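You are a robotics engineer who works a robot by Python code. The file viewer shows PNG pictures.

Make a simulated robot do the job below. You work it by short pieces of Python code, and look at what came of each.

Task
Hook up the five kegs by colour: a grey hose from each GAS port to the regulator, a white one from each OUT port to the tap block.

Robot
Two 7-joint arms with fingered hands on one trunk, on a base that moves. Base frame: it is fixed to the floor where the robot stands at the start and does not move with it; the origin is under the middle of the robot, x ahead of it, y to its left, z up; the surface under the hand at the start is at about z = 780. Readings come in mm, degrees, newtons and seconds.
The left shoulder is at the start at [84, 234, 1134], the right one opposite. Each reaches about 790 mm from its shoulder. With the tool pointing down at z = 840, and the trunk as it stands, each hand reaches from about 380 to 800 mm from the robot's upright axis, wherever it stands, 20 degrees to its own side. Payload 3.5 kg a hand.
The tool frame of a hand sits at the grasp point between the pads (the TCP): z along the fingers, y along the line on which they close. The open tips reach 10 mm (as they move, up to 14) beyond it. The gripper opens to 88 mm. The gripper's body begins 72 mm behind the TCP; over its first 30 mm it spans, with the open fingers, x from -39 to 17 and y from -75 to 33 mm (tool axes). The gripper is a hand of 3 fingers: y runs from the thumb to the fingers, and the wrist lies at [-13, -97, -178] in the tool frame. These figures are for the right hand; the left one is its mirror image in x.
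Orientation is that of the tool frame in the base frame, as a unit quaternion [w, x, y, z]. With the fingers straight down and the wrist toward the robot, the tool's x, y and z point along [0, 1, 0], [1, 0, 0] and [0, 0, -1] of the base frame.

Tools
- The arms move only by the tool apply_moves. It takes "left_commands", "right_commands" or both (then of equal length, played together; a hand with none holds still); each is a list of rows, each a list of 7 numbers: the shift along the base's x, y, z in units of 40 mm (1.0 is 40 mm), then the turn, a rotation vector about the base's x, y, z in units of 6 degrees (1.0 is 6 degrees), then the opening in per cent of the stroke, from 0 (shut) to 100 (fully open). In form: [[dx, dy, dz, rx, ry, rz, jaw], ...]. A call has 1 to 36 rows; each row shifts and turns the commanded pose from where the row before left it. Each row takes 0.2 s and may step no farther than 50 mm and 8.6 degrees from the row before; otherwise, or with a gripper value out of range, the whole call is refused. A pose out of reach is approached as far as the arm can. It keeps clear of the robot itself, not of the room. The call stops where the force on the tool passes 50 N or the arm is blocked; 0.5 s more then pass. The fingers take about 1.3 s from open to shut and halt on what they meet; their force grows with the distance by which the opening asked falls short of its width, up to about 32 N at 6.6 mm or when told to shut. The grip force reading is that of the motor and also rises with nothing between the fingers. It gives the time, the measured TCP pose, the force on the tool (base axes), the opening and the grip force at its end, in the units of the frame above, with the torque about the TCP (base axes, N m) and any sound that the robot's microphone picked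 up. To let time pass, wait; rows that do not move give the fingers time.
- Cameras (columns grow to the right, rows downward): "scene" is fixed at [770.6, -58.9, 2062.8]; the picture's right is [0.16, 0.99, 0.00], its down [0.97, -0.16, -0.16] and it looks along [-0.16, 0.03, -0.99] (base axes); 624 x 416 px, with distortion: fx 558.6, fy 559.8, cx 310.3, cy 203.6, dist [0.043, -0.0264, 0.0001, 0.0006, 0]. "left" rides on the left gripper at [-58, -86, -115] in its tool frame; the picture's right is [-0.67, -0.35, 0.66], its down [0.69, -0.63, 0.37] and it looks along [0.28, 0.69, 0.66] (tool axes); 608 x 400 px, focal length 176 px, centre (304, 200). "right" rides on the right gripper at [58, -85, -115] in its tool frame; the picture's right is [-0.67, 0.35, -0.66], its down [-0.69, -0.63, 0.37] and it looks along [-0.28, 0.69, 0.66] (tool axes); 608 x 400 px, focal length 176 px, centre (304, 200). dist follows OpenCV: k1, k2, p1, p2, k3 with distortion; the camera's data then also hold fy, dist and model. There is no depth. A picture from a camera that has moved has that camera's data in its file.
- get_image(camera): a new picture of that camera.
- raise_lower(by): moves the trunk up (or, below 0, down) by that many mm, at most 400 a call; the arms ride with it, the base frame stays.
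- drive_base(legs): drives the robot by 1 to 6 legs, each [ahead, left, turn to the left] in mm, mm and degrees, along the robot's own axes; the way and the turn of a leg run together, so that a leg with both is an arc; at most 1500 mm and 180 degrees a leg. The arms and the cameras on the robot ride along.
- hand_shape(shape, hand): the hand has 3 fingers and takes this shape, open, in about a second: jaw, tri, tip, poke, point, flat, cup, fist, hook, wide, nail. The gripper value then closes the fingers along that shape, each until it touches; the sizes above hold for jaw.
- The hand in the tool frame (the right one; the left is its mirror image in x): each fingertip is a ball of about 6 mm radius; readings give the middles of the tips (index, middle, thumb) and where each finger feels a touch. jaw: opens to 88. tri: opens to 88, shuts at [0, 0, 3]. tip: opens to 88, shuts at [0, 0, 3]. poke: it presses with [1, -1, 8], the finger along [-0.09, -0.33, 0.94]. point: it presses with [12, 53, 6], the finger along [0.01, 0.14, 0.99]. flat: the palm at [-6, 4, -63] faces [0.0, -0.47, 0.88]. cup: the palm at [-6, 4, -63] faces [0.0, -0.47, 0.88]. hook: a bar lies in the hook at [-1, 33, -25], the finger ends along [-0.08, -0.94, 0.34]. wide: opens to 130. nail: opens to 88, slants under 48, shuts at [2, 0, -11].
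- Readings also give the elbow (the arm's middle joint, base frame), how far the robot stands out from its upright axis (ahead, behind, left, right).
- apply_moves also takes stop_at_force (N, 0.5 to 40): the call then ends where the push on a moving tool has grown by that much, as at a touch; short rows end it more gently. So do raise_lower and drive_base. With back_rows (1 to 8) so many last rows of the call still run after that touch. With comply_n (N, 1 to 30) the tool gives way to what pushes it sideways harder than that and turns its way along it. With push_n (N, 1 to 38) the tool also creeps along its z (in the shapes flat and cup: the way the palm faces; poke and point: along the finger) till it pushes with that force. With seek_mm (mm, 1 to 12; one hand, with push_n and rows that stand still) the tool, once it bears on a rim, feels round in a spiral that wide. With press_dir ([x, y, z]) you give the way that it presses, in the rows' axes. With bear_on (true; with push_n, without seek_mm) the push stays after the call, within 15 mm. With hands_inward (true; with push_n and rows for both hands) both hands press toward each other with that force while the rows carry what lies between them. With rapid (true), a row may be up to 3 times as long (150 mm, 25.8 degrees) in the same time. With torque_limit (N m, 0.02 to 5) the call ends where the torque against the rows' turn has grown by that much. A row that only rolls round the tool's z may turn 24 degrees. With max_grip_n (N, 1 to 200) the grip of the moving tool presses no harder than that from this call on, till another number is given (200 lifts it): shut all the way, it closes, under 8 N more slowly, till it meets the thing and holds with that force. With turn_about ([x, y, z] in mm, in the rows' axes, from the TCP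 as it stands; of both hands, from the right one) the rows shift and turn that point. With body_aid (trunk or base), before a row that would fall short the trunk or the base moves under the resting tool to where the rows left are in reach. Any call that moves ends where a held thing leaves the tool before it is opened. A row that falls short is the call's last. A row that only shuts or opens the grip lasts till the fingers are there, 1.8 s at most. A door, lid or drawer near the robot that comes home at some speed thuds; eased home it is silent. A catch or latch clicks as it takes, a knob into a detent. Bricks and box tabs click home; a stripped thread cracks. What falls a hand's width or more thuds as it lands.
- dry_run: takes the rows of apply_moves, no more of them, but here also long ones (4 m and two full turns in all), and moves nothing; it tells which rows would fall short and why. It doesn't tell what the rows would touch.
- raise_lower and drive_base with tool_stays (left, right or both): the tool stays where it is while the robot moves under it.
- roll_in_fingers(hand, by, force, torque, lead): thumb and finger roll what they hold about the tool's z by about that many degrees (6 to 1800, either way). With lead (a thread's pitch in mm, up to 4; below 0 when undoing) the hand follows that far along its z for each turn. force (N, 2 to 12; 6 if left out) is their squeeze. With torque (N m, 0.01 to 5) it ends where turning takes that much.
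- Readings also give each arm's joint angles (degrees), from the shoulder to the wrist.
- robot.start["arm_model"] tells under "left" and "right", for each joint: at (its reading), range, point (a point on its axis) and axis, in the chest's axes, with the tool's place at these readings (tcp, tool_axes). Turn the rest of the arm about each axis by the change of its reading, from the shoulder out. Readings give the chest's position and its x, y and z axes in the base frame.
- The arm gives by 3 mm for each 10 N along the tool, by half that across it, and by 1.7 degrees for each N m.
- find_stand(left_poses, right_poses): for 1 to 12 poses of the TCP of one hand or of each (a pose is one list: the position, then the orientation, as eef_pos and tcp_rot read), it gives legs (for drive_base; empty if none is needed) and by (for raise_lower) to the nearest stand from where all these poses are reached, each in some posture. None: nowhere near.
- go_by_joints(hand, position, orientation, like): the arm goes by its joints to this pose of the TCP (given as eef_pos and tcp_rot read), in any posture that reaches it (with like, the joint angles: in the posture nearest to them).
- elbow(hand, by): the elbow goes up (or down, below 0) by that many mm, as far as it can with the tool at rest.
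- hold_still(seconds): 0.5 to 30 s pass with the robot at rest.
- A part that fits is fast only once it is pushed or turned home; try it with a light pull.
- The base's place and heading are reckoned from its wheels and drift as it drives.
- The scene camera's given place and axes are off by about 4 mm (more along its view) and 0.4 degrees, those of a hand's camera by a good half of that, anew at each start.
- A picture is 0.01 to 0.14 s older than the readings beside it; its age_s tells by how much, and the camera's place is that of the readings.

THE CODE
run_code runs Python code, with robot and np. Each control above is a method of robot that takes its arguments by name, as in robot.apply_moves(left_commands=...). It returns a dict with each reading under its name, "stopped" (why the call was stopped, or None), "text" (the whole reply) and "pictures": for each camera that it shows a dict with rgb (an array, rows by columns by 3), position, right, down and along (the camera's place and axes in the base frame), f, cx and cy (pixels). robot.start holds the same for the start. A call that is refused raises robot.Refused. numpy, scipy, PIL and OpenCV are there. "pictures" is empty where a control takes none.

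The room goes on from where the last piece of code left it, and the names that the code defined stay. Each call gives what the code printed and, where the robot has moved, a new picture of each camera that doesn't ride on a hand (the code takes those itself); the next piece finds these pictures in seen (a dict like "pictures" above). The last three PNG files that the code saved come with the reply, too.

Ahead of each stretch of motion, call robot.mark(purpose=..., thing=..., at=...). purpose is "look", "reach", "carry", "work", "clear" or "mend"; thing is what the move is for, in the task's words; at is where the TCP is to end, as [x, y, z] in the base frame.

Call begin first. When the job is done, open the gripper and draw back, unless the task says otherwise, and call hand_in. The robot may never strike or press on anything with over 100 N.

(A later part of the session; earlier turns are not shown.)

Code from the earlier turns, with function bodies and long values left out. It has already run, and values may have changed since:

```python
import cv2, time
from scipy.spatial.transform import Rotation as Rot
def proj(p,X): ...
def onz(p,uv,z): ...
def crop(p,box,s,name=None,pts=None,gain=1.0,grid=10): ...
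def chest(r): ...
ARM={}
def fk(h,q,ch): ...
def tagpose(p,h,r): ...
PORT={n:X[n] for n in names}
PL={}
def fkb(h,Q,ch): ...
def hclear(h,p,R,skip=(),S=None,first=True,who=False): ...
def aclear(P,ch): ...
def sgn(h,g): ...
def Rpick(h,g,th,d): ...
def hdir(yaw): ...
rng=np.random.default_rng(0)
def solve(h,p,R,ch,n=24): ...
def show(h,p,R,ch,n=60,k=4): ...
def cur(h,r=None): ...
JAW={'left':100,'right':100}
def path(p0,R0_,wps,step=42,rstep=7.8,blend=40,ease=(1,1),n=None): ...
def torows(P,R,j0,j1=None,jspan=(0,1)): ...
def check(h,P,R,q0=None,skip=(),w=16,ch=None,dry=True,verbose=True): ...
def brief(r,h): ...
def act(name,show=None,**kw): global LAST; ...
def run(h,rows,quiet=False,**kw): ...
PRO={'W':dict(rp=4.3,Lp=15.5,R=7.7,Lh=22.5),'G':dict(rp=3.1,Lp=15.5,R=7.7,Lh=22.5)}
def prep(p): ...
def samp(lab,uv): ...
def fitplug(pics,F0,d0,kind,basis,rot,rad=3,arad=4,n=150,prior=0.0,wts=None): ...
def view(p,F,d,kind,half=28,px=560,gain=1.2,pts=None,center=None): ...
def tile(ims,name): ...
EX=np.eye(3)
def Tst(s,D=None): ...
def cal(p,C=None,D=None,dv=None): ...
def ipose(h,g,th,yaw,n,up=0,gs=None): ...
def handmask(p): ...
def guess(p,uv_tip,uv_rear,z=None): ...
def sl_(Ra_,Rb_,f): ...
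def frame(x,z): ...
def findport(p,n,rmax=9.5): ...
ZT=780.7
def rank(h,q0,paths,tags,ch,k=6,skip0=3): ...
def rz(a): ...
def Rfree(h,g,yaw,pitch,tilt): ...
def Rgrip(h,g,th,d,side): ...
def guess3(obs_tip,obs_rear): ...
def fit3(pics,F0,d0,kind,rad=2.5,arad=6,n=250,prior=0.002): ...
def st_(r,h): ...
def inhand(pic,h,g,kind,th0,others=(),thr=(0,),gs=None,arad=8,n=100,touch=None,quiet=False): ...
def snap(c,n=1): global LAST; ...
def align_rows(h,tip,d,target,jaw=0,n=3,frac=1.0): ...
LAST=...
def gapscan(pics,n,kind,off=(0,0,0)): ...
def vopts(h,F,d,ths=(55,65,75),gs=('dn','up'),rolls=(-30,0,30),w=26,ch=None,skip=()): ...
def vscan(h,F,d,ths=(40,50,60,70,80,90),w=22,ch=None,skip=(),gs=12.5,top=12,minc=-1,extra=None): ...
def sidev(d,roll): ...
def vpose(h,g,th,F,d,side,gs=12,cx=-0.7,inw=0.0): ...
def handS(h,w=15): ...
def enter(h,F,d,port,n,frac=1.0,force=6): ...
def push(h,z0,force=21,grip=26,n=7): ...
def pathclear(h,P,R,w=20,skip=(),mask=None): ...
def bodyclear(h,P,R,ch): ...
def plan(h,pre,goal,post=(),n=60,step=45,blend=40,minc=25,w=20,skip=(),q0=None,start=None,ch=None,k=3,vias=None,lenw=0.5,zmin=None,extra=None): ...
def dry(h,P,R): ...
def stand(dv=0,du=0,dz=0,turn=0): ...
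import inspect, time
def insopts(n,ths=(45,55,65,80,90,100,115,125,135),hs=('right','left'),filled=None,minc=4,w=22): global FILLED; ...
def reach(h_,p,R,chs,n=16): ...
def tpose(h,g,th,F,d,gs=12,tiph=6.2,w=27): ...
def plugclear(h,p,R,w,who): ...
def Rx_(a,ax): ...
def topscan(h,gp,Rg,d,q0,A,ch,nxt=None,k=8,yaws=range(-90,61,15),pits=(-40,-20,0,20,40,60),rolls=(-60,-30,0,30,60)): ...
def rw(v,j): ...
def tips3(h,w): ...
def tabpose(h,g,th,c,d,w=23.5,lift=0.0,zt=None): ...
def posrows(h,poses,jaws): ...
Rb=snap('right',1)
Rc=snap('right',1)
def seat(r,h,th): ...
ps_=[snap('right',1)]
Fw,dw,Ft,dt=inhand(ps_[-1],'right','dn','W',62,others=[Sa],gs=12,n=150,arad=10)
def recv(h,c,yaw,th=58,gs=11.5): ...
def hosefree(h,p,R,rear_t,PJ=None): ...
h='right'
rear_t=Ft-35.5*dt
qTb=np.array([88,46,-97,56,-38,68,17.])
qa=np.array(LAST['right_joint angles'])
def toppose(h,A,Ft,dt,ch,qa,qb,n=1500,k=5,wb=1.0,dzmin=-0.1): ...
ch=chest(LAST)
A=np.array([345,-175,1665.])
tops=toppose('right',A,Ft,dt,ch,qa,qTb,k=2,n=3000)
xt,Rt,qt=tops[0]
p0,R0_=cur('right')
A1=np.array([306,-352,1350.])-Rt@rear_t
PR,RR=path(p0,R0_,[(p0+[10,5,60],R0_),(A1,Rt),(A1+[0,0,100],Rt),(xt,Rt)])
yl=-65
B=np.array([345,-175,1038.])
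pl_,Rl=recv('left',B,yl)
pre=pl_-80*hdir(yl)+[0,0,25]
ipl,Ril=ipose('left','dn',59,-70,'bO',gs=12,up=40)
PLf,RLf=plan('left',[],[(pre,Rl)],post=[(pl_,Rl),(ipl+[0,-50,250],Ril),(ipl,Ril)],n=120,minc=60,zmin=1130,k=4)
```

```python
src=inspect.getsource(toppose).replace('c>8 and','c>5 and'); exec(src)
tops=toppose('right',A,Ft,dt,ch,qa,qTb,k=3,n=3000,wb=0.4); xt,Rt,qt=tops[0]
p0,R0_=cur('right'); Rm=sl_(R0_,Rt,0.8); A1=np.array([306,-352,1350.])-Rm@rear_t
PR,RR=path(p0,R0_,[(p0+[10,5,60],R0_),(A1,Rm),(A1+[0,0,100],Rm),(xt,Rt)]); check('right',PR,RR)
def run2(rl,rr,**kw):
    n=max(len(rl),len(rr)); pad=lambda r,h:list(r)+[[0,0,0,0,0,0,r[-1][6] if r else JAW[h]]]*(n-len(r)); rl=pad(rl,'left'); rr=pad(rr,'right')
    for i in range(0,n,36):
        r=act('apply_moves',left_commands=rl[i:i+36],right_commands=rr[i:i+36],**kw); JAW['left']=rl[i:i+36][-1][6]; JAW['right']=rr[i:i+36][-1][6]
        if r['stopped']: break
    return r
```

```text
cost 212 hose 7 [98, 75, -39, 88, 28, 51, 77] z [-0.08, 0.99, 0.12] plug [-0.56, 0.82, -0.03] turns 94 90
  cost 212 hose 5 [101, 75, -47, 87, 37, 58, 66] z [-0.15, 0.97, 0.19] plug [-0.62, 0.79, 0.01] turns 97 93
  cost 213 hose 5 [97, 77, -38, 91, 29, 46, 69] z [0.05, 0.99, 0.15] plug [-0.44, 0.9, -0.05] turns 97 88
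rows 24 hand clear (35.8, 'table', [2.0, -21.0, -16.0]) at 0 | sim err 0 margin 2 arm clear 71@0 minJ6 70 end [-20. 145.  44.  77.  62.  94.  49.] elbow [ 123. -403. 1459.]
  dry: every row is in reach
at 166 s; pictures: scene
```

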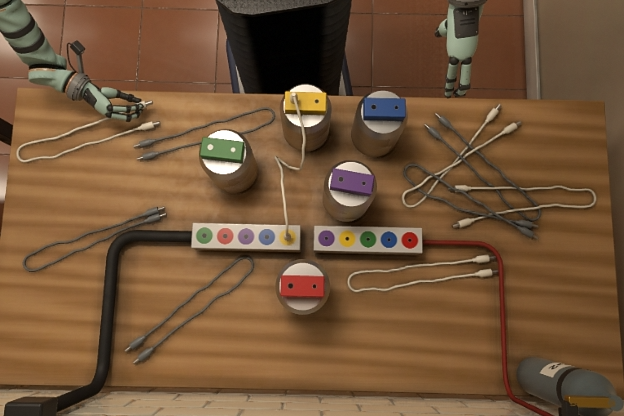

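```python
p0,R0_=cur('right'); PR,RR=path(p0,R0_,[(p0+[10,5,60],R0_),(A1,Rm)],n=len(PLf)-1)
robot.mark(purpose='carry',thing='white hose, lifted so that its second plug hangs free',at=[float(v) for v in xt])
r=run2(torows(PLf,RLf,100,45,(.3,.9)),torows(PR,RR,0)); brief(r,'right'); brief(r,'left'); seat(r,'right',59)
Ra=snap('right',1); La=snap('left',1); Sa=snap('scene',1)
tile([crop(Ra,(200,130,400,330),3),crop(La,(0,0,608,400),1,grid=50)],'a.png'); crop(Sa,(0,0,312,208),4,'b.png',grid=20)
```

```text
right t 170.8 stopped stopped in row 23 (right hand): the held thing left the tool; the commanded pose is now the measured one pos [287.7, -343.6, 1269.8] F [-0.4, 0.2, -0.7] T [0.0, 0.02, 0.02] w 0.0 gf 2.8 
   q [23.9, 122.3, -56.8, 114.7, 10.7, 124.7, 18.8] elbow [40.3, -506.6, 1365.8]
   left joints allow a turn about the tool's z of : [210.0, -90.0]
   right joints allow a turn about the tool's z of : [70.0, -260.0]
   heard : thud
   stopped in row 23 (right hand) : the held thing left the tool; the commanded pose is now the measured one
left t 170.8 stopped stopped in row 23 (right hand): the held thing left the tool; the commanded pose is now the measured one pos [316.9, -73.9, 1185.3] F [0.3, -0.4, 0.4] T [-0.01, -0.01, 0.03] w 31.9 gf 17.4 
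   q [103.7, 54.6, -90.2, 116.2, -0.9, 39.5, 33.9] elbow [303.7, 367.2, 1332.2]
   left joints allow a turn about the tool's z of : [210.0, -90.0]
   right joints allow a turn about the tool's z of : [70.0, -260.0]
   heard : thud
   stopped in row 23 (right hand) : the held thing left the tool; the commanded pose is now the measured one
touch [None, None, None] tips [[3.1, 4.5], [-9.3, 3.7], [-1.4, -6.7]]
at 171 s; pictures: scene, a.png, b.png
```

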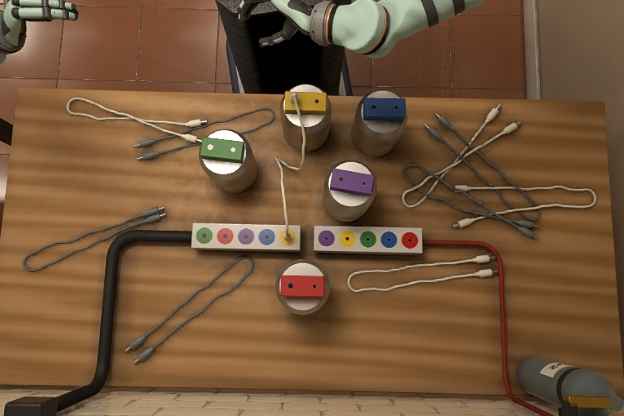

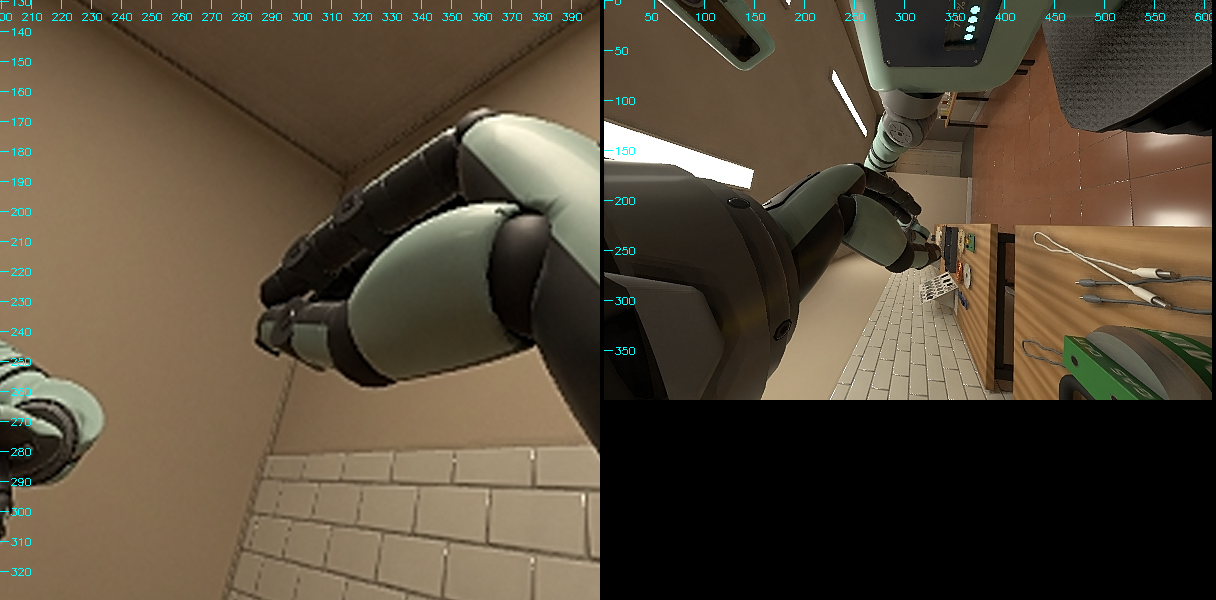

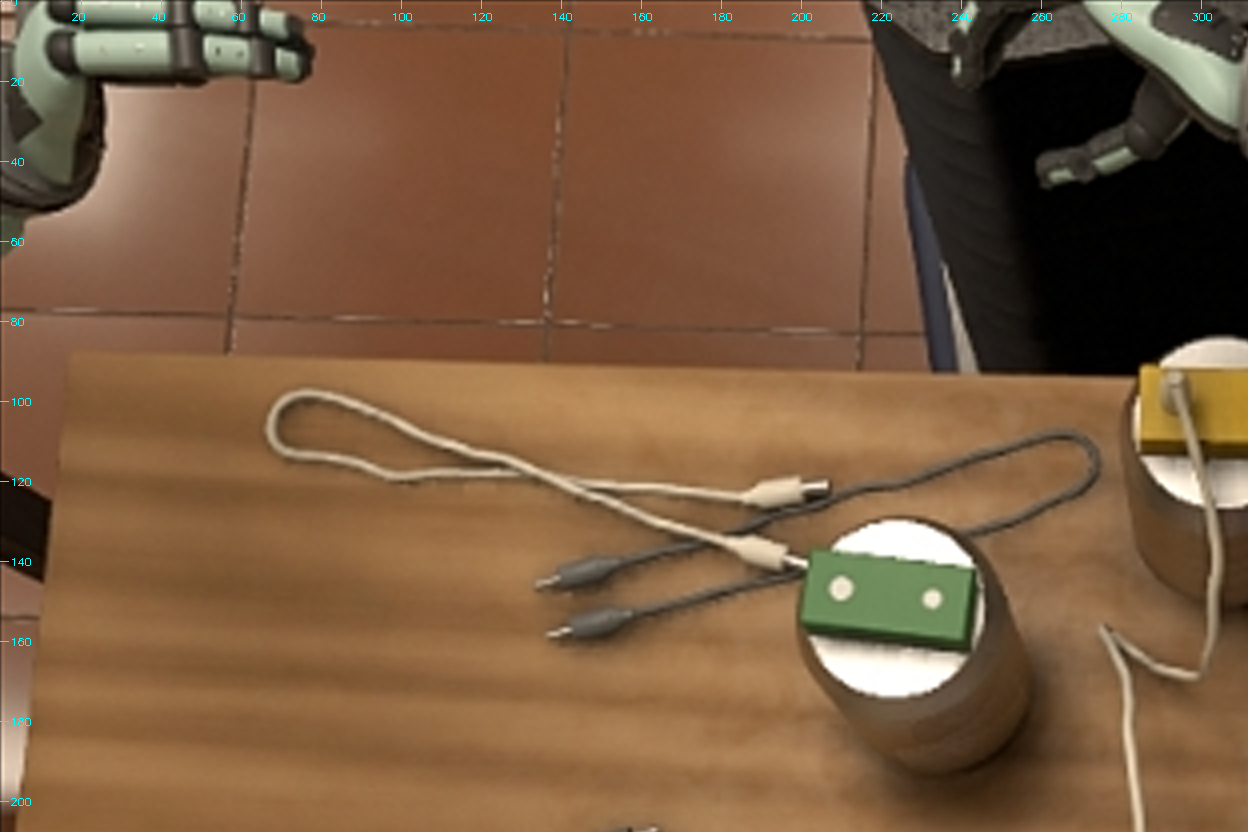

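```python
print(LAST['left_fingertips'],LAST['left_grip_width'],LAST['left_grip_force'],JAW)
La=snap('left',4); Sa=snap('scene',4); Ra=snap('right',4)
tile([crop(La,(500,240,600,330),7,gain=1.2),crop(Sa,(160,100,230,160),10,gain=1.1)],'a.png'); crop(Ra,(0,0,608,400),2,'b.png',grid=50)
```

```text
[[-4.9, 15.4, 2.0], [8.9, 21.1, 1.8], [-0.5, -17.0, 1.1]] 31.9 17.4 {'left': 45.0, 'right': 0.0}
at 171 s; pictures: a.png, b.png
```

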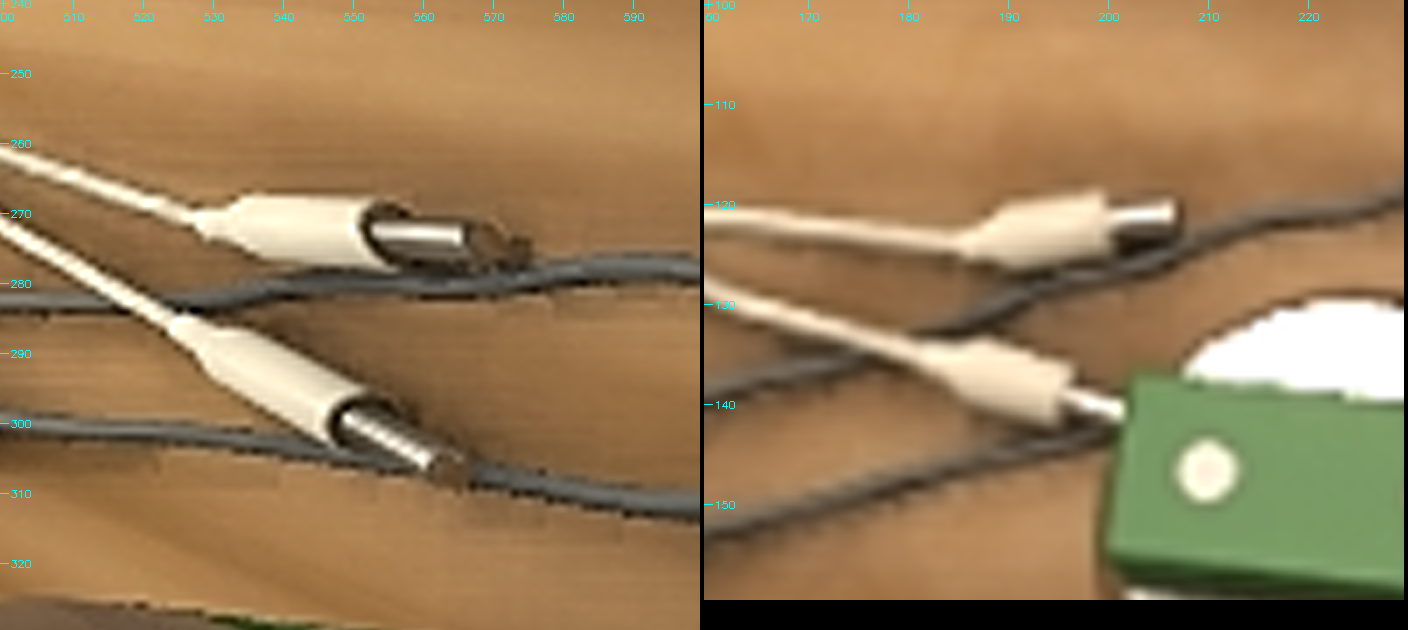

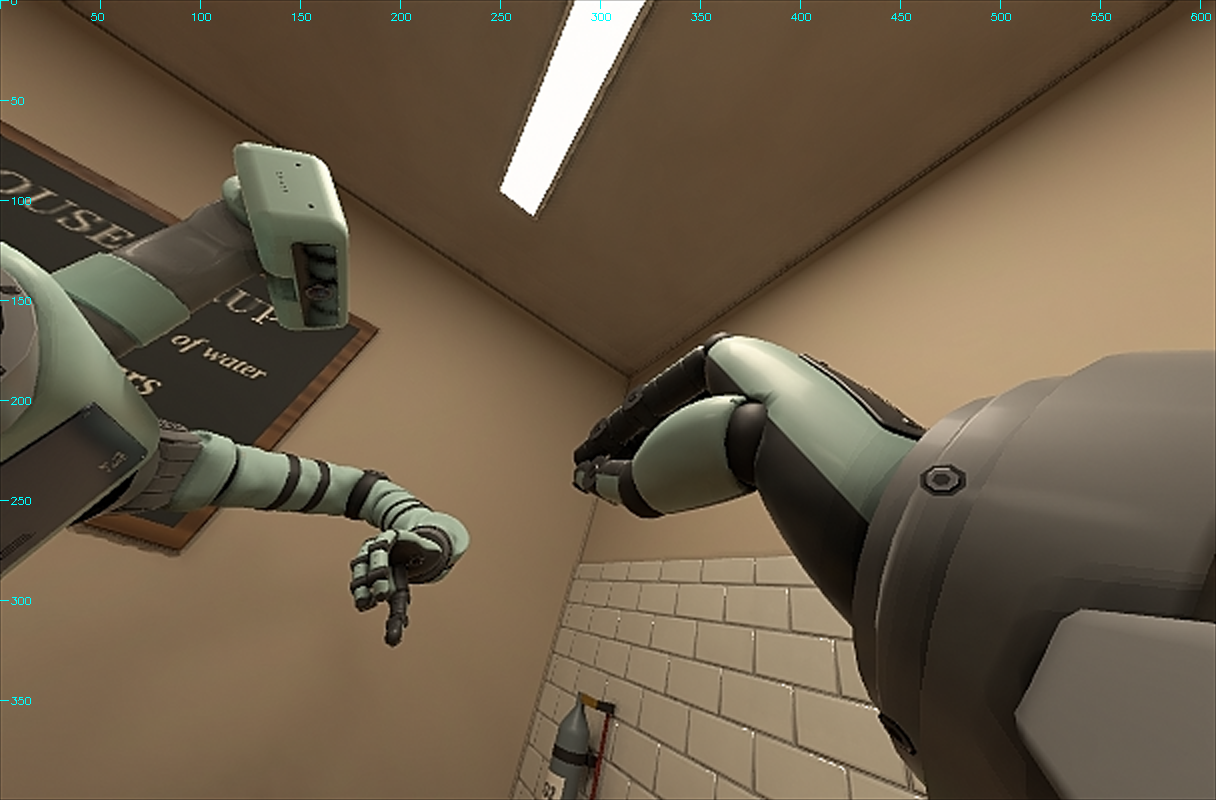

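```python
r=act('hold_still',seconds=0.5); print(r['left_fingertips'],r['left_grip_width'],r['left_grip_force'],r['right_fingertips'],r['right_grip_width'],r['right_grip_force'])
F_,d_=guess(Sa,(207,121),(186,124)); a=fitplug([Sa,La],F_,d_,'W',EX[:2],EX[2],rad=4,arad=6); PL['W1b']=dict(front=a[0],d=a[1]); print('W1b',a[0].round(1),np.degrees(np.arctan2(a[1][1],a[1][0])).round(1),a[2])
F_,d_=guess(Sa,(202.5,141),(181,135)); b=fit3([Sa,La],F_,d_,'W',rad=4); PL['W1a']=dict(front=b[0],d=b[1])
tile([view(La,a[0],a[1],'W',half=30,px=420),view(La,b[0],b[1],'W',half=30,px=420),view(Sa,b[0],b[1],'W',half=24,px=420)],'a.png')
```

```text
[[-4.6, 26.4, 3.0], [8.6, 25.7, 4.4], [-0.1, -27.3, 2.6]] 39.6 0.0 [[5.4, 3.4, 3.7], [-8.9, 0.7, 2.9], [0.3, -3.9, 2.1]] 0.0 5.7
W1b [ 322.5 -246.7  788.3] 87.9 0.882
fit front [ 363.3 -262.8  792.9] d [0.465, 0.879, 0.111] score 0.924
at 172 s; pictures: scene, a.png
```

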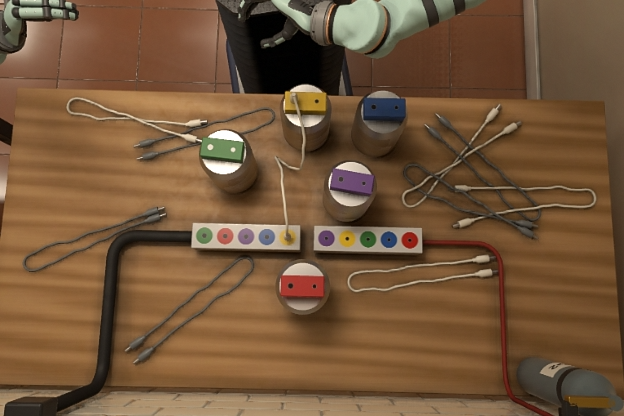

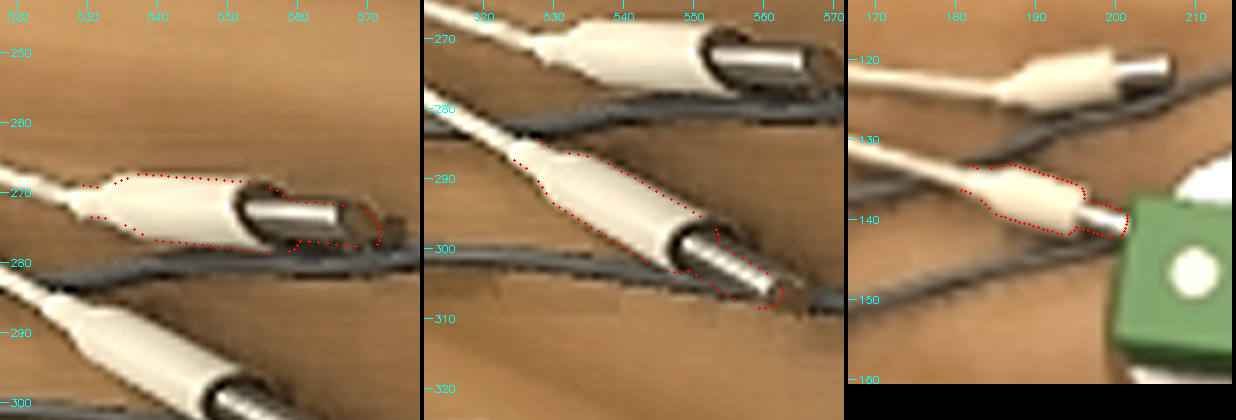

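```python
chs={(dv,dz):stand(dv,30,dz) for dv in (-200,0,200) for dz in (0,-100)}
def rep(n,fl,ths=(40,50,60),hs=('right','left'),chs_=None,minc=4,stp=20):
    o=insopts(n,ths=ths,hs=hs,filled=fl,minc=minc); print(n,fl)
    for (h_,th),ok in o.items():
        rs=[]
        for yaw,c in ok:
            if yaw%stp: continue
            b=reach(h_,*ipose(h_,'dn',th,yaw,n,gs=12),chs_ or chs,10)
            if b[0]>8: rs.append('%d(c%.0f s%.0f %s)'%(yaw,c,b[0],b[1]))
        print('  ',h_,th,' '.join(rs))
rep('Tb',['Ty','Tg']); rep('Tp',['Ty','Tb','Tg']); rep('Tr',['Ty','Tb','Tp','Tg'])
```

```text
Tb ['Ty', 'Tg']
   right 40 20(c13 s15 (0, 0)) 60(c13 s30 (-200, -100)) 80(c13 s30 (0, -100))
   right 50 20(c14 s25 (0, -100)) 40(c4 s30 (-200, 0)) 60(c16 s30 (-200, -100)) 80(c16 s30 (0, -100)) 100(c16 s9 (0, -100))
   right 60 -80(c7 s20 (200, 0)) 20(c10 s30 (-200, 0)) 40(c18 s30 (-200, -100)) 60(c18 s30 (-200, -100)) 80(c18 s24 (200, -100)) 100(c18 s18 (200, -100))
   left 40 0(c13 s13 (-200, 0)) 20(c10 s8 (0, -100))
   left 50 0(c13 s12 (-200, 0)) 20(c16 s18 (0, -100)) 120(c6 s10 (-200, -100))
   left 60 0(c11 s11 (0, 0)) 20(c18 s15 (0, 0)) 100(c18 s11 (-200, 0)) 120(c18 s17 (-200, -100))
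Tp ['Ty', 'Tb', 'Tg']
   right 40 20(c13 s29 (0, 0)) 40(c13 s30 (-200, 0)) 60(c11 s30 (-200, -100)) 80(c12 s30 (0, -100))
   right 50 -100(c5 s9 (0, -100)) 20(c14 s30 (-200, 0)) 40(c16 s30 (-200, 0)) 60(c16 s30 (-200, -100)) 80(c16 s30 (0, -100)) 100(c16 s13 (0, -100))
   right 60 -100(c9 s19 (200, 0)) 20(c10 s30 (-200, 0)) 40(c18 s30 (-200, 0)) 60(c18 s30 (-200, -100)) 80(c18 s30 (0, -100)) 100(c18 s23 (0, -100)) 120(c18 s9 (200, -100))
   left 40 -20(c6 s8 (-200, 0)) 0(c13 s12 (0, 0))
   left 50 -20(c5 s13 (-200, 0)) 0(c13 s19 (0, 0))
   left 60 -20(c4 s15 (0, -100)) 0(c11 s25 (-200, 0)) 80(c13 s8 (-200, 0)) 100(c18 s12 (-200, 0)) 120(c18 s11 (-200, -100))
Tr ['Ty', 'Tb', 'Tp', 'Tg']
   right 40 0(c5 s23 (200, 0))
   right 50 80(c5 s30 (-200, -100))
   right 60 -100(c9 s9 (0, 0)) 80(c9 s30 (0, -100))
   left 40 -20(c5 s16 (-200, -100))
   left 50 
   left 60
at 172 s; pictures: none, as the robot has not moved
```

```python
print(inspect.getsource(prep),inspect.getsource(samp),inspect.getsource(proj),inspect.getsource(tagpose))
def silhN(pc,F,d,kind):
    m=PRO[kind]; o=np.array(pc['position']); v=F-o; v/=np.linalg.norm(v,axis=1,keepdims=True)
    n=np.cross(d,v); n/=np.linalg.norm(n,axis=1,keepdims=True); b=np.cross(n,d); vd=(v*d).sum(1); side=np.where(vd>0,1.,-1.)
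    L=[(s,m['rp'],0) for s in np.arange(5,m['Lp']-0.5,1.5)]+[(-s,m['R'],0) for s in np.arange(1,m['Lh'],1.5)]+[(-m['Lh']-s,m['R']-s*.55,.55) for s in (2,3.5,5)]+[(-m['Lh']-s,3.8,0) for s in (9,10.5,12)]
    T=np.array([(s,sg*r,0,-sl,sg,0) for s,r,sl in L for sg in (1,-1)]+[(s,r*np.sin(a),-r*np.cos(a),np.cos(a),0,np.sin(a)) for s,r,angs in ((0,m['R'],(-65,-55,-45,-35,35,45,55,65)),(m['Lp'],m['rp'],(-50,-35,-20,-7,7,20,35,50))) for a in np.radians(angs)])
    X=F[:,None]+T[None,:,0:1]*d[:,None]+T[None,:,1:2]*n[:,None]+T[None,:,2:3]*(b*side[:,None])[:,None]
    N=T[None,:,3:4]*d[:,None]+(T[None,:,4:5]+T[None,:,5:6]*np.abs(vd)[:,None,None])*n[:,None]
    sh=X.shape[:2]+(2,); uv=proj(pc,X.reshape(-1,3)).reshape(sh); nn=proj(pc,(X+.3*N).reshape(-1,3)).reshape(sh)-uv; nn/=np.linalg.norm(nn,axis=2,keepdims=True)+1e-9
    return uv,nn
def escoreN(p,pc,F,d,kind,dl=.7):
    uv,nn=silhN(pc,F,d,kind); lab=prep(p).astype(np.float32); rm=lambda im,u:cv2.remap(im,u[...,0].astype(np.float32),u[...,1].astype(np.float32),cv2.INTER_LINEAR,borderMode=cv2.BORDER_REPLICATE)
    g=np.linalg.norm(rm(lab,uv+dl*nn)-rm(lab,uv-dl*nn),axis=2); g=g/(g+15)
    if 'mask' in p:
        if 'maskd' not in p: p['maskd']=cv2.dilate(p['mask'].astype(np.uint8),np.ones((3,3),np.uint8),iterations=2).astype(np.float32)
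        g=np.where(rm(p['maskd'],uv)<0.5,g,0.22)
    return g.mean(1)
def cem(f,c0,sc,n0=3000,n=300,it=7,keep=6):
    X=c0+rng.uniform(-1,1,(n0,len(c0)))*sc; v=f(X,1.2); best=None
    for i in np.argsort(v)[:keep]:
        m=X[i]; C=np.diag((sc*.2)**2)
        for k in range(it):
            Y=rng.multivariate_normal(m,C,n); w=f(Y,1.0 if k<2 else .7); E=Y[np.argsort(w)[:n//10]]; D=E-m; m=E.mean(0); C=.7*D.T@D/len(E)+.15*C+np.diag((sc*.005)**2)
        s=f(m[None],.7)[0]
        if best is None or s<best[0]: best=(s,m)
    return best
def inhand2(pic,h,kind,th0,r=None,g='dn',gs=11.5,arad=15,others=(),quiet=False,keep=4):
    t0=time.time(); r=r or LAST; p0,R0_=pic['tp'],pic['tR']; handmask(pic); Rz,t=Tst(pic['stand']); p0=Rz@p0+t; R0_=Rz@R0_
    pics=[pic]+list(others); pcs=[cal(p) for p in pics]; T=np.array([x for x in (r.get(h+'_touch') or []) if x is not None],float).reshape(-1,3); tp=np.array(r[h+'_fingertips']); s=sgn(h,g)
    y0=(tp[2,1]+max(tp[0,1],tp[1,1]))/2+0.5
    def pose(X):
        th=np.radians(X[:,3]); sd_=np.radians(X[:,4]); z=0*th; d0=np.c_[s*np.cos(th),z,np.sin(th)]; d=d0*np.cos(sd_)[:,None]+np.c_[z,np.sin(sd_),z]; e=np.c_[-s*np.sin(th),z,np.cos(th)]
        return np.c_[z,X[:,2],z+3]+X[:,1:2]*e+X[:,0:1]*d,d
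    def f(X,dl):
        Ft,dt=pose(X); v=-sum(escoreN(p,pc,p0+Ft@R0_.T,dt@R0_.T,kind,dl)*(1 if i==0 else .5) for i,(p,pc) in enumerate(zip(pics,pcs)))
        v=v+0.003*(((X[:,1]-1.5)/3.5)**2+(X[:,4]/2.5)**2+((X[:,0]-gs)/4)**2+((X[:,2]-y0)/0.7)**2+((X[:,3]-th0)/25)**2)
        return v
    sc,x=cem(f,np.array([gs,1.5,y0,th0,0]),np.array([4,4.5,1.2,arad,4.]),keep=keep); Ft,dt=pose(x[None]); Ft,dt=Ft[0],dt[0]; F=p0+R0_@Ft; d=R0_@dt
    if not quiet: print('in hand: along %.1f out %.1f y %.1f theta %.1f side %.1f'%tuple(x),'score %.3f'%-sc,'| tip',(F+15.5*d).round(1),'tilt %.1f'%np.degrees(np.arccos(-d[2])),'(%.2fs)'%(time.time()-t0))
    inhand2.x=x; inhand2.score=-sc
    return F,d,Ft,dt
rr={'right_fingertips':[[5.7,7.8,2.6],[-9.7,8.6,3.5],[1.0,-11.3,2.9]]}
ims=[]
for p_ in [Rb,Rc]+ps_:
    Fw,dw,_,_=inhand2(p_,'right','W',45,r=rr,arad=25); ims.append(view(p_,Fw,dw,'W',half=33,px=400))
tile(ims[:2]+ims[-1:],'a.png')
```

```text
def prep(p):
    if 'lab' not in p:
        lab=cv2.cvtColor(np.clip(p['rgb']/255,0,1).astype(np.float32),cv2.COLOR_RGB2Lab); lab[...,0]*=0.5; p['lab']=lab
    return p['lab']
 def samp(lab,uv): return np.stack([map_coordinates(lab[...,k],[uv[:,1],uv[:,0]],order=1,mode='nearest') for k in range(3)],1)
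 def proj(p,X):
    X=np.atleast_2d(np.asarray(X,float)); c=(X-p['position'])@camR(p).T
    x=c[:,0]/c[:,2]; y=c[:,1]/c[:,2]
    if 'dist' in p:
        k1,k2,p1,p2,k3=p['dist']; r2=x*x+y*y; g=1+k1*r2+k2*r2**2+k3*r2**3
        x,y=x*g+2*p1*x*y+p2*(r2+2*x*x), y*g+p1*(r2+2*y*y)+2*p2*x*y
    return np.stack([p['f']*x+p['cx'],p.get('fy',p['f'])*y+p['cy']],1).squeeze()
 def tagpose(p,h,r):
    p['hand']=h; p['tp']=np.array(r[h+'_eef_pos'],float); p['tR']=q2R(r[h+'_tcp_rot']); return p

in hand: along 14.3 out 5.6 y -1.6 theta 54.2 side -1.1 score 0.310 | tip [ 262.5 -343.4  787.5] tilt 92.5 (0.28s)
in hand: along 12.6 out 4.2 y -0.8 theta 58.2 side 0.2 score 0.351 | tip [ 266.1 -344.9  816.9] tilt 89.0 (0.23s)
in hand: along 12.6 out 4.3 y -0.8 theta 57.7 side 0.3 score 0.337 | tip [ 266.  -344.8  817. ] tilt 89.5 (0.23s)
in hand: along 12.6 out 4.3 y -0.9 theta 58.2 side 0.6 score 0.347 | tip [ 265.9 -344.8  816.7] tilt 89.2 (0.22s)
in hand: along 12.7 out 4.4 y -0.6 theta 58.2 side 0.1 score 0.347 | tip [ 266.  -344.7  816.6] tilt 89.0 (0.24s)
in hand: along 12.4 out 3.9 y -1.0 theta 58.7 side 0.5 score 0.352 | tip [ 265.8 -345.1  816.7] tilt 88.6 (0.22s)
at 172 s; pictures: a.png
```

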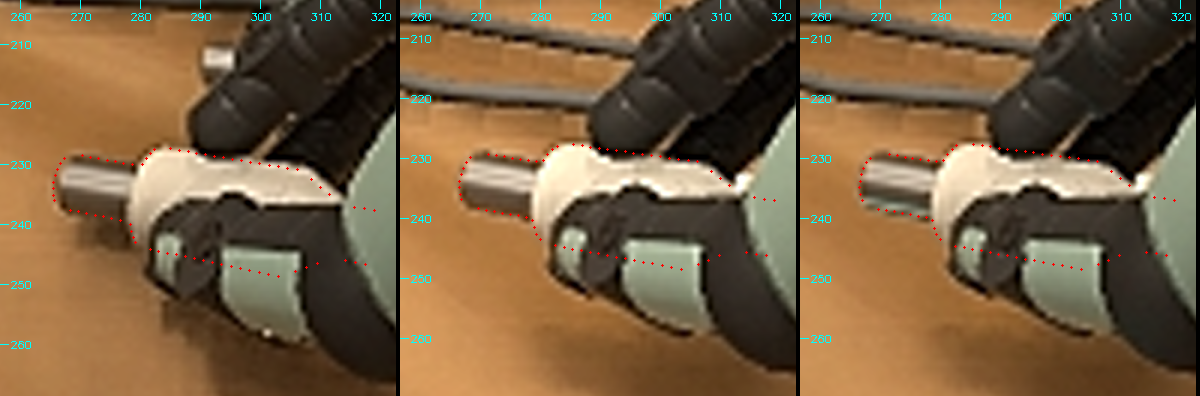

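```python
Sc=cal(Sa)
print([onz(Sc,uv,ZT+2.5)[:2].round(1).tolist() for uv in ((182,133),(186,131.2),(190,129.2),(195,127.3),(200,126.2),(205,124.3),(210,122.3))])
def pinchpose(h,g,th,c,d,rho,lift):
    """grip centre on the plug axis at c (flat on the table) raised by lift; hand pitched th, rolled rho (thumb side down)"""
    R=Rpick(h,g,th,d); ax=d if np.cross(d,R[:,1])[2]>0 else -d; R=Rot.from_rotvec(ax*np.radians(rho)).as_matrix()@R
    return np.array(c,float)+[0,0,lift]-R@np.array([-1.0*(1 if h=='right' else -1),0,3.]),R
def lever(h,g,c,d,th1=62,n=7,lift=3.0,rho=12.5,th0=8):
    f=np.cumsum([.6]+[1]*(n-2)+[.7]); f/=f[-1]; ths=th0+(th1-th0)*f; s=(np.sin(np.radians(ths))-np.sin(np.radians(th0)))/(np.sin(np.radians(th1))-np.sin(np.radians(th0)))
    return [pinchpose(h,g,t,c,d,rho*k,lift*min(1,k*1.3)) for t,k in zip(ths,s)]
h='right'; F,d=PL['W1b']['front'],PL['W1b']['d']; sd=np.cross(d,[0,0,1.]); c=F-11.5*d-8*sd; c[2]=ZT+7.7
gp,Rg=pinchpose(h,'dn',8,c,d,0,0); lv=lever(h,'dn',c,d,n=8)
for p,R in [(gp,Rg)]+lv: print(p.round(1),((tips3(h,23.5)@R.T+p)[:,2]-ZT).round(1),hclear(h,p,R,S=handS(h,14),first=False,who=True))
ch=chest(LAST)
for yaw in range(0,121,20):
    ip,Ri=ipose(h,'dn',47,yaw,'gO',gs=12); s=solve(h,ip,Ri,ch,30); print(yaw,hclear(h,ip,Ri,S=handS(h,20),first=False,who=True),None if s is None else (s[0][0].round(),s[1][0].round()))
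show(h,gp,Rg,ch); show(h,*lv[-1],ch)
```

```text
[[341.5, -291.6], [338.6, -281.7], [335.3, -271.8], [332.6, -259.6], [331.8, -247.6], [329.0, -235.3], [326.1, -223.0]]
[ 314.1 -257.3  791.5] [8.5 6.6 7.8] (17.4, 'table', [2.0, -21.0, -16.0])
[ 314.1 -257.5  791.9] [9.7 6.6 8.1] (17.3, 'table', [2.0, -21.0, -16.0])
[ 313.9 -257.9  792.6] [11.5  6.7  8.4] (16.8, 'table', [2.0, -21.0, -16.0])
[ 313.8 -258.3  793.2] [13.2  6.8  8.7] (16.0, 'table', [2.0, -21.0, -16.0])
[ 313.7 -258.7  793.7] [14.8  6.9  9. ] (14.9, 'table', [2.0, -21.0, -16.0])
[ 313.6 -259.1  794. ] [16.3  7.   9.3] (13.5, 'table', [2.0, -21.0, -16.0])
[ 313.6 -259.5  794.1] [17.3  6.9  9.3] (11.5, 'table', [2.0, -21.0, -16.0])
[ 313.5 -259.8  793.8] [18.   6.5  9.1] (9.3, 'table', [2.0, -21.0, -16.0])
[ 313.5 -260.   793.6] [18.4  6.3  9. ] (7.6, 'table', [2.0, -21.0, -16.0])
0 (16.0, 'kegg', [2.0, -23.0, -16.0]) (array([ 12.,  27.,   2., 126.,  85., -95., -49.]), np.float64(18.0))
20 (16.3, 'kegg', [2.0, -23.0, -16.0]) (array([ 18.,  55., -13., 116., 110., -72., -73.]), np.float64(28.0))
40 (15.7, 'kegg', [2.0, -23.0, -16.0]) (array([ 29.,  60., -23., 104., -93.,  82.,  38.]), np.float64(30.0))
60 (15.0, 'kegg', [2.0, -23.0, -16.0]) (array([ 79.,  73., -95.,  92., -43.,  74.,  -3.]), np.float64(30.0))
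80 (15.4, 'kegg', [2.0, -23.0, -16.0]) (array([  48.,   50.,  -35.,   77., -110.,  132.,  -19.]), np.float64(30.0))
100 (15.9, 'kegg', [2.0, -23.0, -16.0]) (array([ 81.,  53., -92.,  65., -79., 125., -47.]), np.float64(30.0))
120 (15.8, 'kegg', [2.0, -23.0, -16.0]) (array([  86.,   43., -101.,   55.,  -97.,  145.,  -78.]), np.float64(19.0))
   [-19.   4.   3. 124.  37. -76.  20.] score 20 elbow [ -68. -263.  937.]
   [-13.  43. -23. 124.  29. -64.  63.] score 20 elbow [ -27. -440. 1002.]
   [  73.   62. -135.  125.  145.   68.  -54.] score 12 elbow [ 257. -452. 1200.]
   [ 41.  73. -94. 126. 155.  61. -83.] score 9 elbow [ 159. -506. 1147.]
   [  3.  65. -57.  91.  23.  42.  61.] score 11 elbow [  47. -503. 1073.]
   [  7.  67. -64.  91.  29.  45.  55.] score 11 elbow [  61. -506. 1080.]
   [  37.   68. -108.   91.   53.   66.   32.] score 11 elbow [ 152. -498. 1116.]
   [-17.  35.  -7.  90. -63.  49. 118.] score 11 elbow [ -53. -408.  984.]
at 172 s; pictures: none, as the robot has not moved
```

```python
c=F-11.5*d-17*sd; c[2]=ZT+7.7; gp,Rg=pinchpose(h,'dn',8,c,d,0,0); lv=lever(h,'dn',c,d,n=8)
hov=gp+17*sd+[0,0,30]
P0,R0p=plan(h,[],[(hov+[0,0,40],Rg),(hov,Rg)],post=[(gp,Rg),lv[-1]],n=60,minc=30); dry(h,*plan.full); qlv=plan.qend.copy(); print(qlv.round())
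for yaw in (-80,-50,-20,10,40,60):
    ip,Ri=ipose(h,'dn',47,yaw,'gO',gs=12,up=31); print('yaw',yaw)
    plan(h,[(lv[-1][0]+[0,-5,40],lv[-1][1])],[(ip+[0,0,25],Ri),(ip,Ri)],post=[(ip-[0,0,31],Ri)],start=lv[-1],q0=qlv,n=30,minc=30,k=1,vias=[[(np.array([330,-270,1000.]),sl_(lv[-1][1],Ri,.6))]])
```

```text
cand 39 score 6 rows 17 margin 8/16 arm 23 viol -13 dq 24 j6 0 err 0 [-11, 46, -21, 128, 34, -70, 66]
  cand 47 score 6 rows 17 margin 8/15 arm 23 viol -14 dq 16 j6 0 err 0 [-5, 57, -31, 129, 30, -66, 79]
  cand 53 score 6 rows 17 margin 8/15 arm 23 viol -17 dq 16 j6 0 err 0 [-4, 58, -32, 129, 30, -66, 80]
  dry: every row is in reach
[  5.  67. -63.  92.  29.  45.  54.]
yaw -80
  cand 5 score -1 rows 18 margin 2/18 arm 82 viol 0 dq 31 j6 2 err 0 [107, 47, -115, 126, 84, -112, 121]
yaw -50
  cand 4 score -2 rows 17 margin 2/7 arm 79 viol 0 dq 13 j6 1 err 0 [36, 49, -40, 137, 50, -114, 47]
yaw -20
  cand 1 score -2 rows 18 margin 3/8 arm 78 viol 0 dq 13 j6 0 err 0 [33, 71, -38, 136, 52, -62, 9]
yaw 10
  cand 18 score 9 rows 19 margin 17/19 arm 78 viol 0 dq 10 j6 3 err 0 [94, 87, -113, 125, -50, 6, 75]
yaw 40
  cand 1 score 13 rows 21 margin 29/37 arm 70 viol 0 dq 7 j6 43 err 0 [52, 79, -57, 107, -59, 59, 34]
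yaw 60
  cand 1 score 12 rows 23 margin 39/51 arm 66 viol 0 dq 6 j6 43 err 0 [56, 71, -57, 93, -67, 87, 11]
at 172 s; pictures: scene
```

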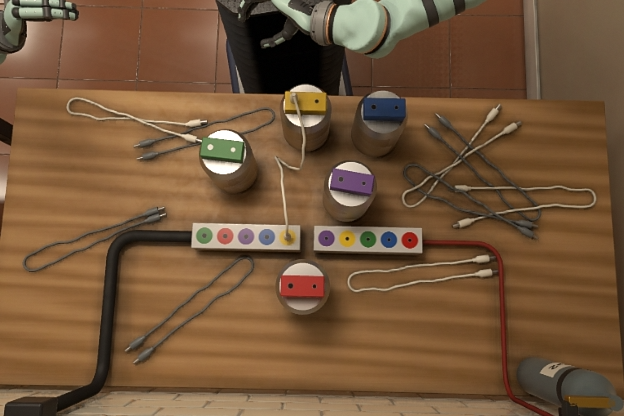

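```python
robot.mark(purpose='mend',thing='plug of the white hose that slipped',at=[float(v) for v in gp])
r=run(h,torows(P0,R0p,27))
Ra=snap('right',2); Sa=snap('scene',2); La=snap('left',2); handmask(Ra)
a=fitplug([Ra],F,d,'W',EX[:2],EX[2],rad=3,arad=4); print(a[0].round(1),np.degrees(np.arctan2(a[1][1],a[1][0])).round(1),a[2],'was',F.round(1)); print(hov)
p0,R0_=cur(h); tips=np.array(LAST['right_fingertips'])@R0_.T+p0; print(tips-[0,0,ZT])
tile([view(Ra,a[0],a[1],'W',half=50,px=600,pts=tips),view(Sa,a[0],a[1],'W',half=30,px=600,pts=tips)],'a.png')
```

```text
right t 175.6 stopped None pos [321.5, -257.1, 821.2] F [0.7, 0.7, 0.1] T [0.01, -0.01, 0.0] w 22.3 gf 0.0 
   q [-10.4, 49.1, -23.5, 129.0, 33.2, -68.8, 69.0] elbow [-8.4, -457.9, 1022.0]
   right joints allow a turn about the tool's z of : [80.0, -50.0]
[ 321.7 -246.3  788.3] 91.2 0.324 was [ 322.5 -246.7  788.3]
[ 322.1 -257.6  821.5]
[[ 339.2 -252.1   38.1]
 [ 339.4 -265.8   35.3]
 [ 303.5 -256.4   37.2]]
at 176 s; pictures: scene, a.png
```

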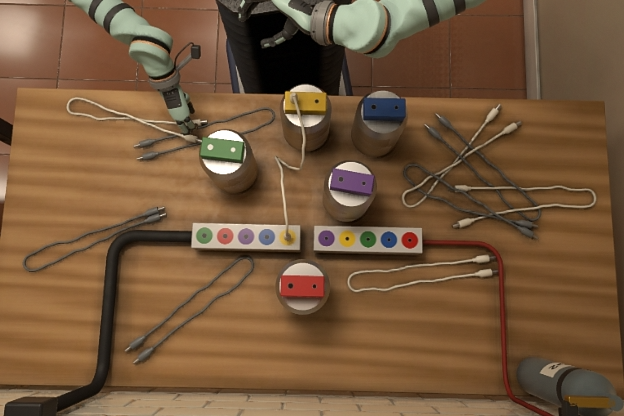

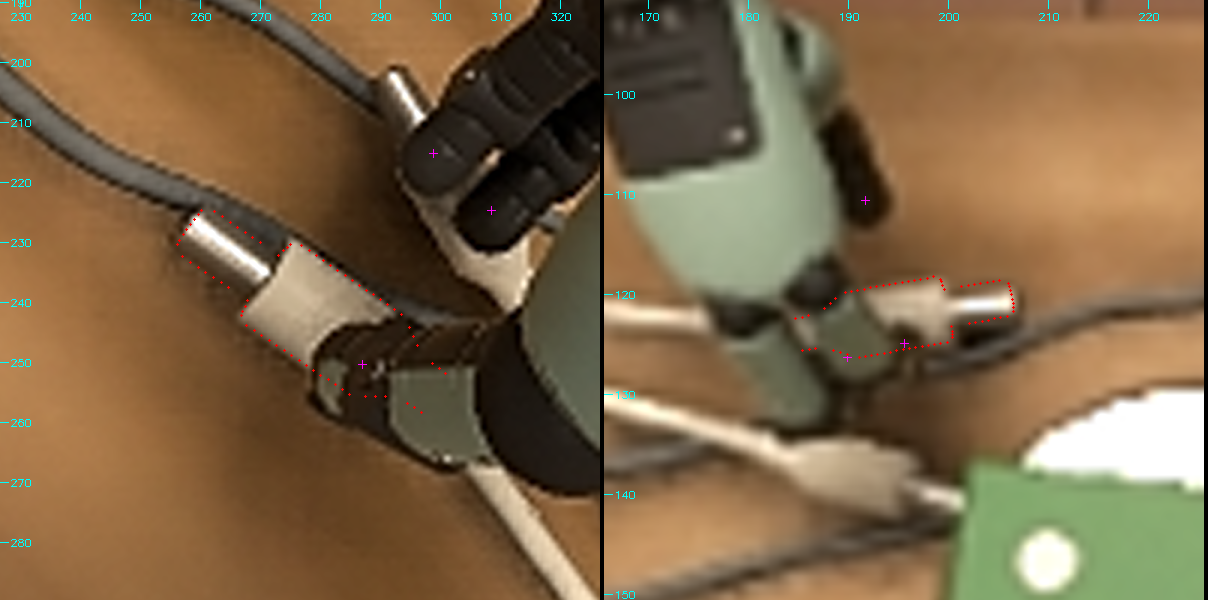

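```python
d=hdir(89.5); sd=np.cross(d,[0,0,1.]); F=np.array([322,-246.5,ZT+7.7]); c=F-11.5*d-17*sd; gp,Rg=pinchpose(h,'dn',8,c,d,0,0)
poses=[(gp+k*sd+[0,0,z],Rg) for k,z in ((16,20),(15,12),(11,6.5),(6,6),(1,5.5),(0,3))]
r=run(h,posrows(h,poses,27),quiet=True); st_(r,h)
r=run(h,[rw([0,0,-1.0],27)]*5,stop_at_force=1.8,quiet=True); st_(r,h)
p0,R0_=cur(h); print('contact off',(p0-gp).round(1)); tips=np.array(LAST['right_fingertips'])@R0_.T+p0; print(tips-[0,0,ZT])
Ra=snap('right',2); Sa=snap('scene',2); handmask(Ra)
a=fitplug([Ra],F-12*sd,d,'W',EX[:2],EX[2],rad=4,arad=10); print(a[0].round(1),np.degrees(np.arctan2(a[1][1],a[1][0])).round(1),a[2])
tile([view(Ra,a[0],a[1],'W',half=50,px=600,pts=tips),view(Sa,a[0],a[1],'W',half=30,px=600,pts=tips)],'a.png')
```

```text
t 177.2 None pos [304.5, -258.7, 793.0] F [-0.5, -0.7, 0.5] w 22.2 gf 0.1 touch None 
t 178.7 stopped in row 5 (right hand): the force on the tool changed by as much as was asked; the commanded pose now lies on the row's line, as far along as the tool got pos [304.8, -258.3, 790.4] F [1.2, -0.5, 0.1] w 22.3 gf 0.1 touch [None, [-12.6, 16.3, 9.1], None] 
contact off [-0.1 -1.  -1.1]
[[ 322.4 -252.9    7.4]
 [ 322.9 -266.7    4.6]
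 [ 286.8 -258.     6.3]]
[ 310.3 -242.5  788.4] 82.9 0.381
at 179 s; pictures: scene, a.png
```

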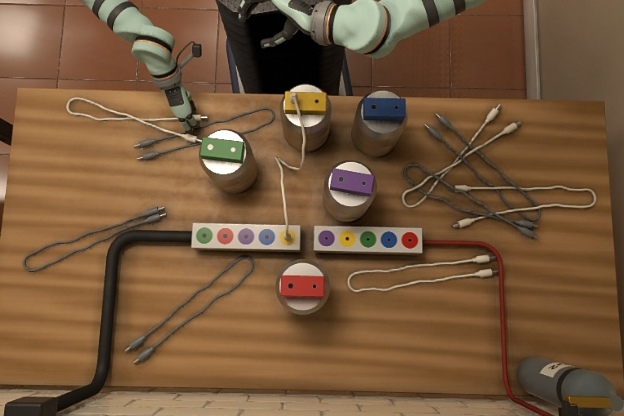

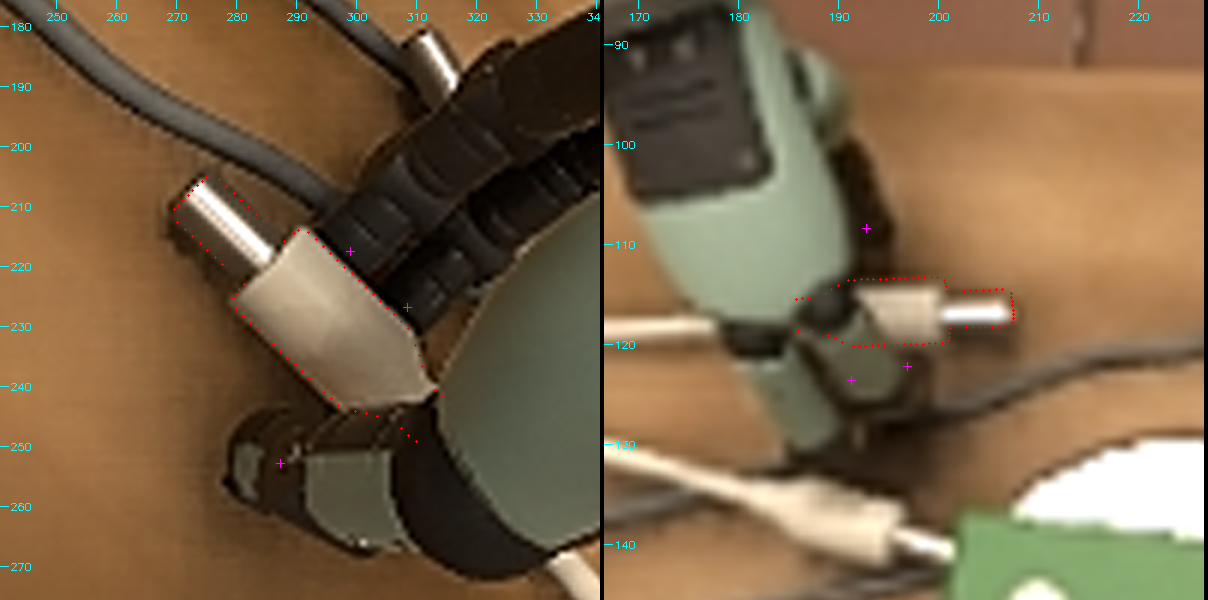

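```python
d=hdir(85); sd=np.cross(d,[0,0,1.]); c=a[0]-11.5*a[1]-3*sd; c[2]=787.6
gp,Rg=pinchpose(h,'dn',8,c,d,0,0); lv=lever(h,'dn',c,d,n=8); print(gp)
ip,Ri=ipose(h,'dn',47,38,'gO',gs=12,up=31)
Pc,Rc_=path(*lv[-1],[(lv[-1][0]+[0,-5,40],lv[-1][1]),(np.array([335,-270,1000.]),sl_(lv[-1][1],Ri,.6)),(ip+[-10,-5,25],sl_(lv[-1][1],Ri,.95)),(ip,Ri)],step=45,rstep=8.3)
print(len(Pc),pathclear(h,Pc,Rc_).round())
r=run(h,posrows(h,[(gp+[0,0,.8],Rg),(gp,Rg)],27)+[rw([0,0,0],0)],max_grip_n=3.5,quiet=True); st_(r,h); print(r['right_fingertips'])
Ra=snap('right',1); ra=r
robot.mark(purpose='carry',thing='white hose to the OUT port of the green keg',at=[float(v) for v in ip])
r=run(h,posrows(h,lv,0),quiet=True); st_(r,h); print(r['right_fingertips']); Rb=snap('right',1); rb=r
Fw,dw,Ft,dt=inhand2(Rb,h,'W',48,arad=20,keep=2); ims=[view(Rb,Fw,dw,'W',half=33,px=400)]
if not r['stopped'] and inhand2.x[3]>33 and -2<inhand2.x[1]<3.5:
    r=run(h,torows(Pc,Rc_,0),quiet=True); st_(r,h); print(r['right_fingertips']); Rc=snap('right',1)
    Fw,dw,Ft,dt=inhand2(Rc,h,'W',inhand2.x[3],arad=20,keep=3); ims.append(view(Rc,Fw,dw,'W',half=33,px=400,pts=PORT['gO'])); fp=findport(Rc,'gO'); print(fp)
x_=inhand2(Ra,h,'W',8,r=ra,keep=2); ims.insert(0,view(Ra,x_[0],x_[1],'W',half=33,px=400))
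tile(ims,'a.png')
```

```text
[ 305.9 -253.   790.7]
21 [ 6. 24. 54. 69. 79. 76. 73. 71. 74. 77. 80. 87. 92. 89. 82. 72. 66. 65. 65. 56. 46.]
t 180.3 None pos [306.4, -251.9, 791.1] F [0.0, 0.1, -1.4] w 14.5 gf 3.5 touch [[4.6, 8.6, 2.8], [-9.2, 7.9, 3.3], [0.3, -5.4, 1.5]] 
[[5.4, 14.3, 3.5], [-8.7, 12.7, 3.4], [0.3, -11.7, 2.5]]
t 182.4 None pos [303.8, -256.9, 793.0] F [-0.2, 0.0, -0.3] w 10.3 gf 3.8 touch [[3.0, 6.9, 4.5], [-8.1, 8.4, 3.2], [-0.9, -5.2, 3.3]] 
[[5.8, 10.5, 3.1], [-9.4, 12.3, 3.8], [0.3, -10.3, 2.1]]
in hand: along 12.1 out 5.8 y 1.2 theta 60.2 side -0.3 score 0.314 | tip [ 308.8 -226.8  787.3] tilt 92.0 (0.19s)
in hand: along 8.8 out 0.6 y 1.9 theta 15.0 side 1.4 score 0.261 | tip [ 310.8 -227.7  784.5] tilt 82.9 (0.15s)
at 182 s; pictures: scene, a.png
```

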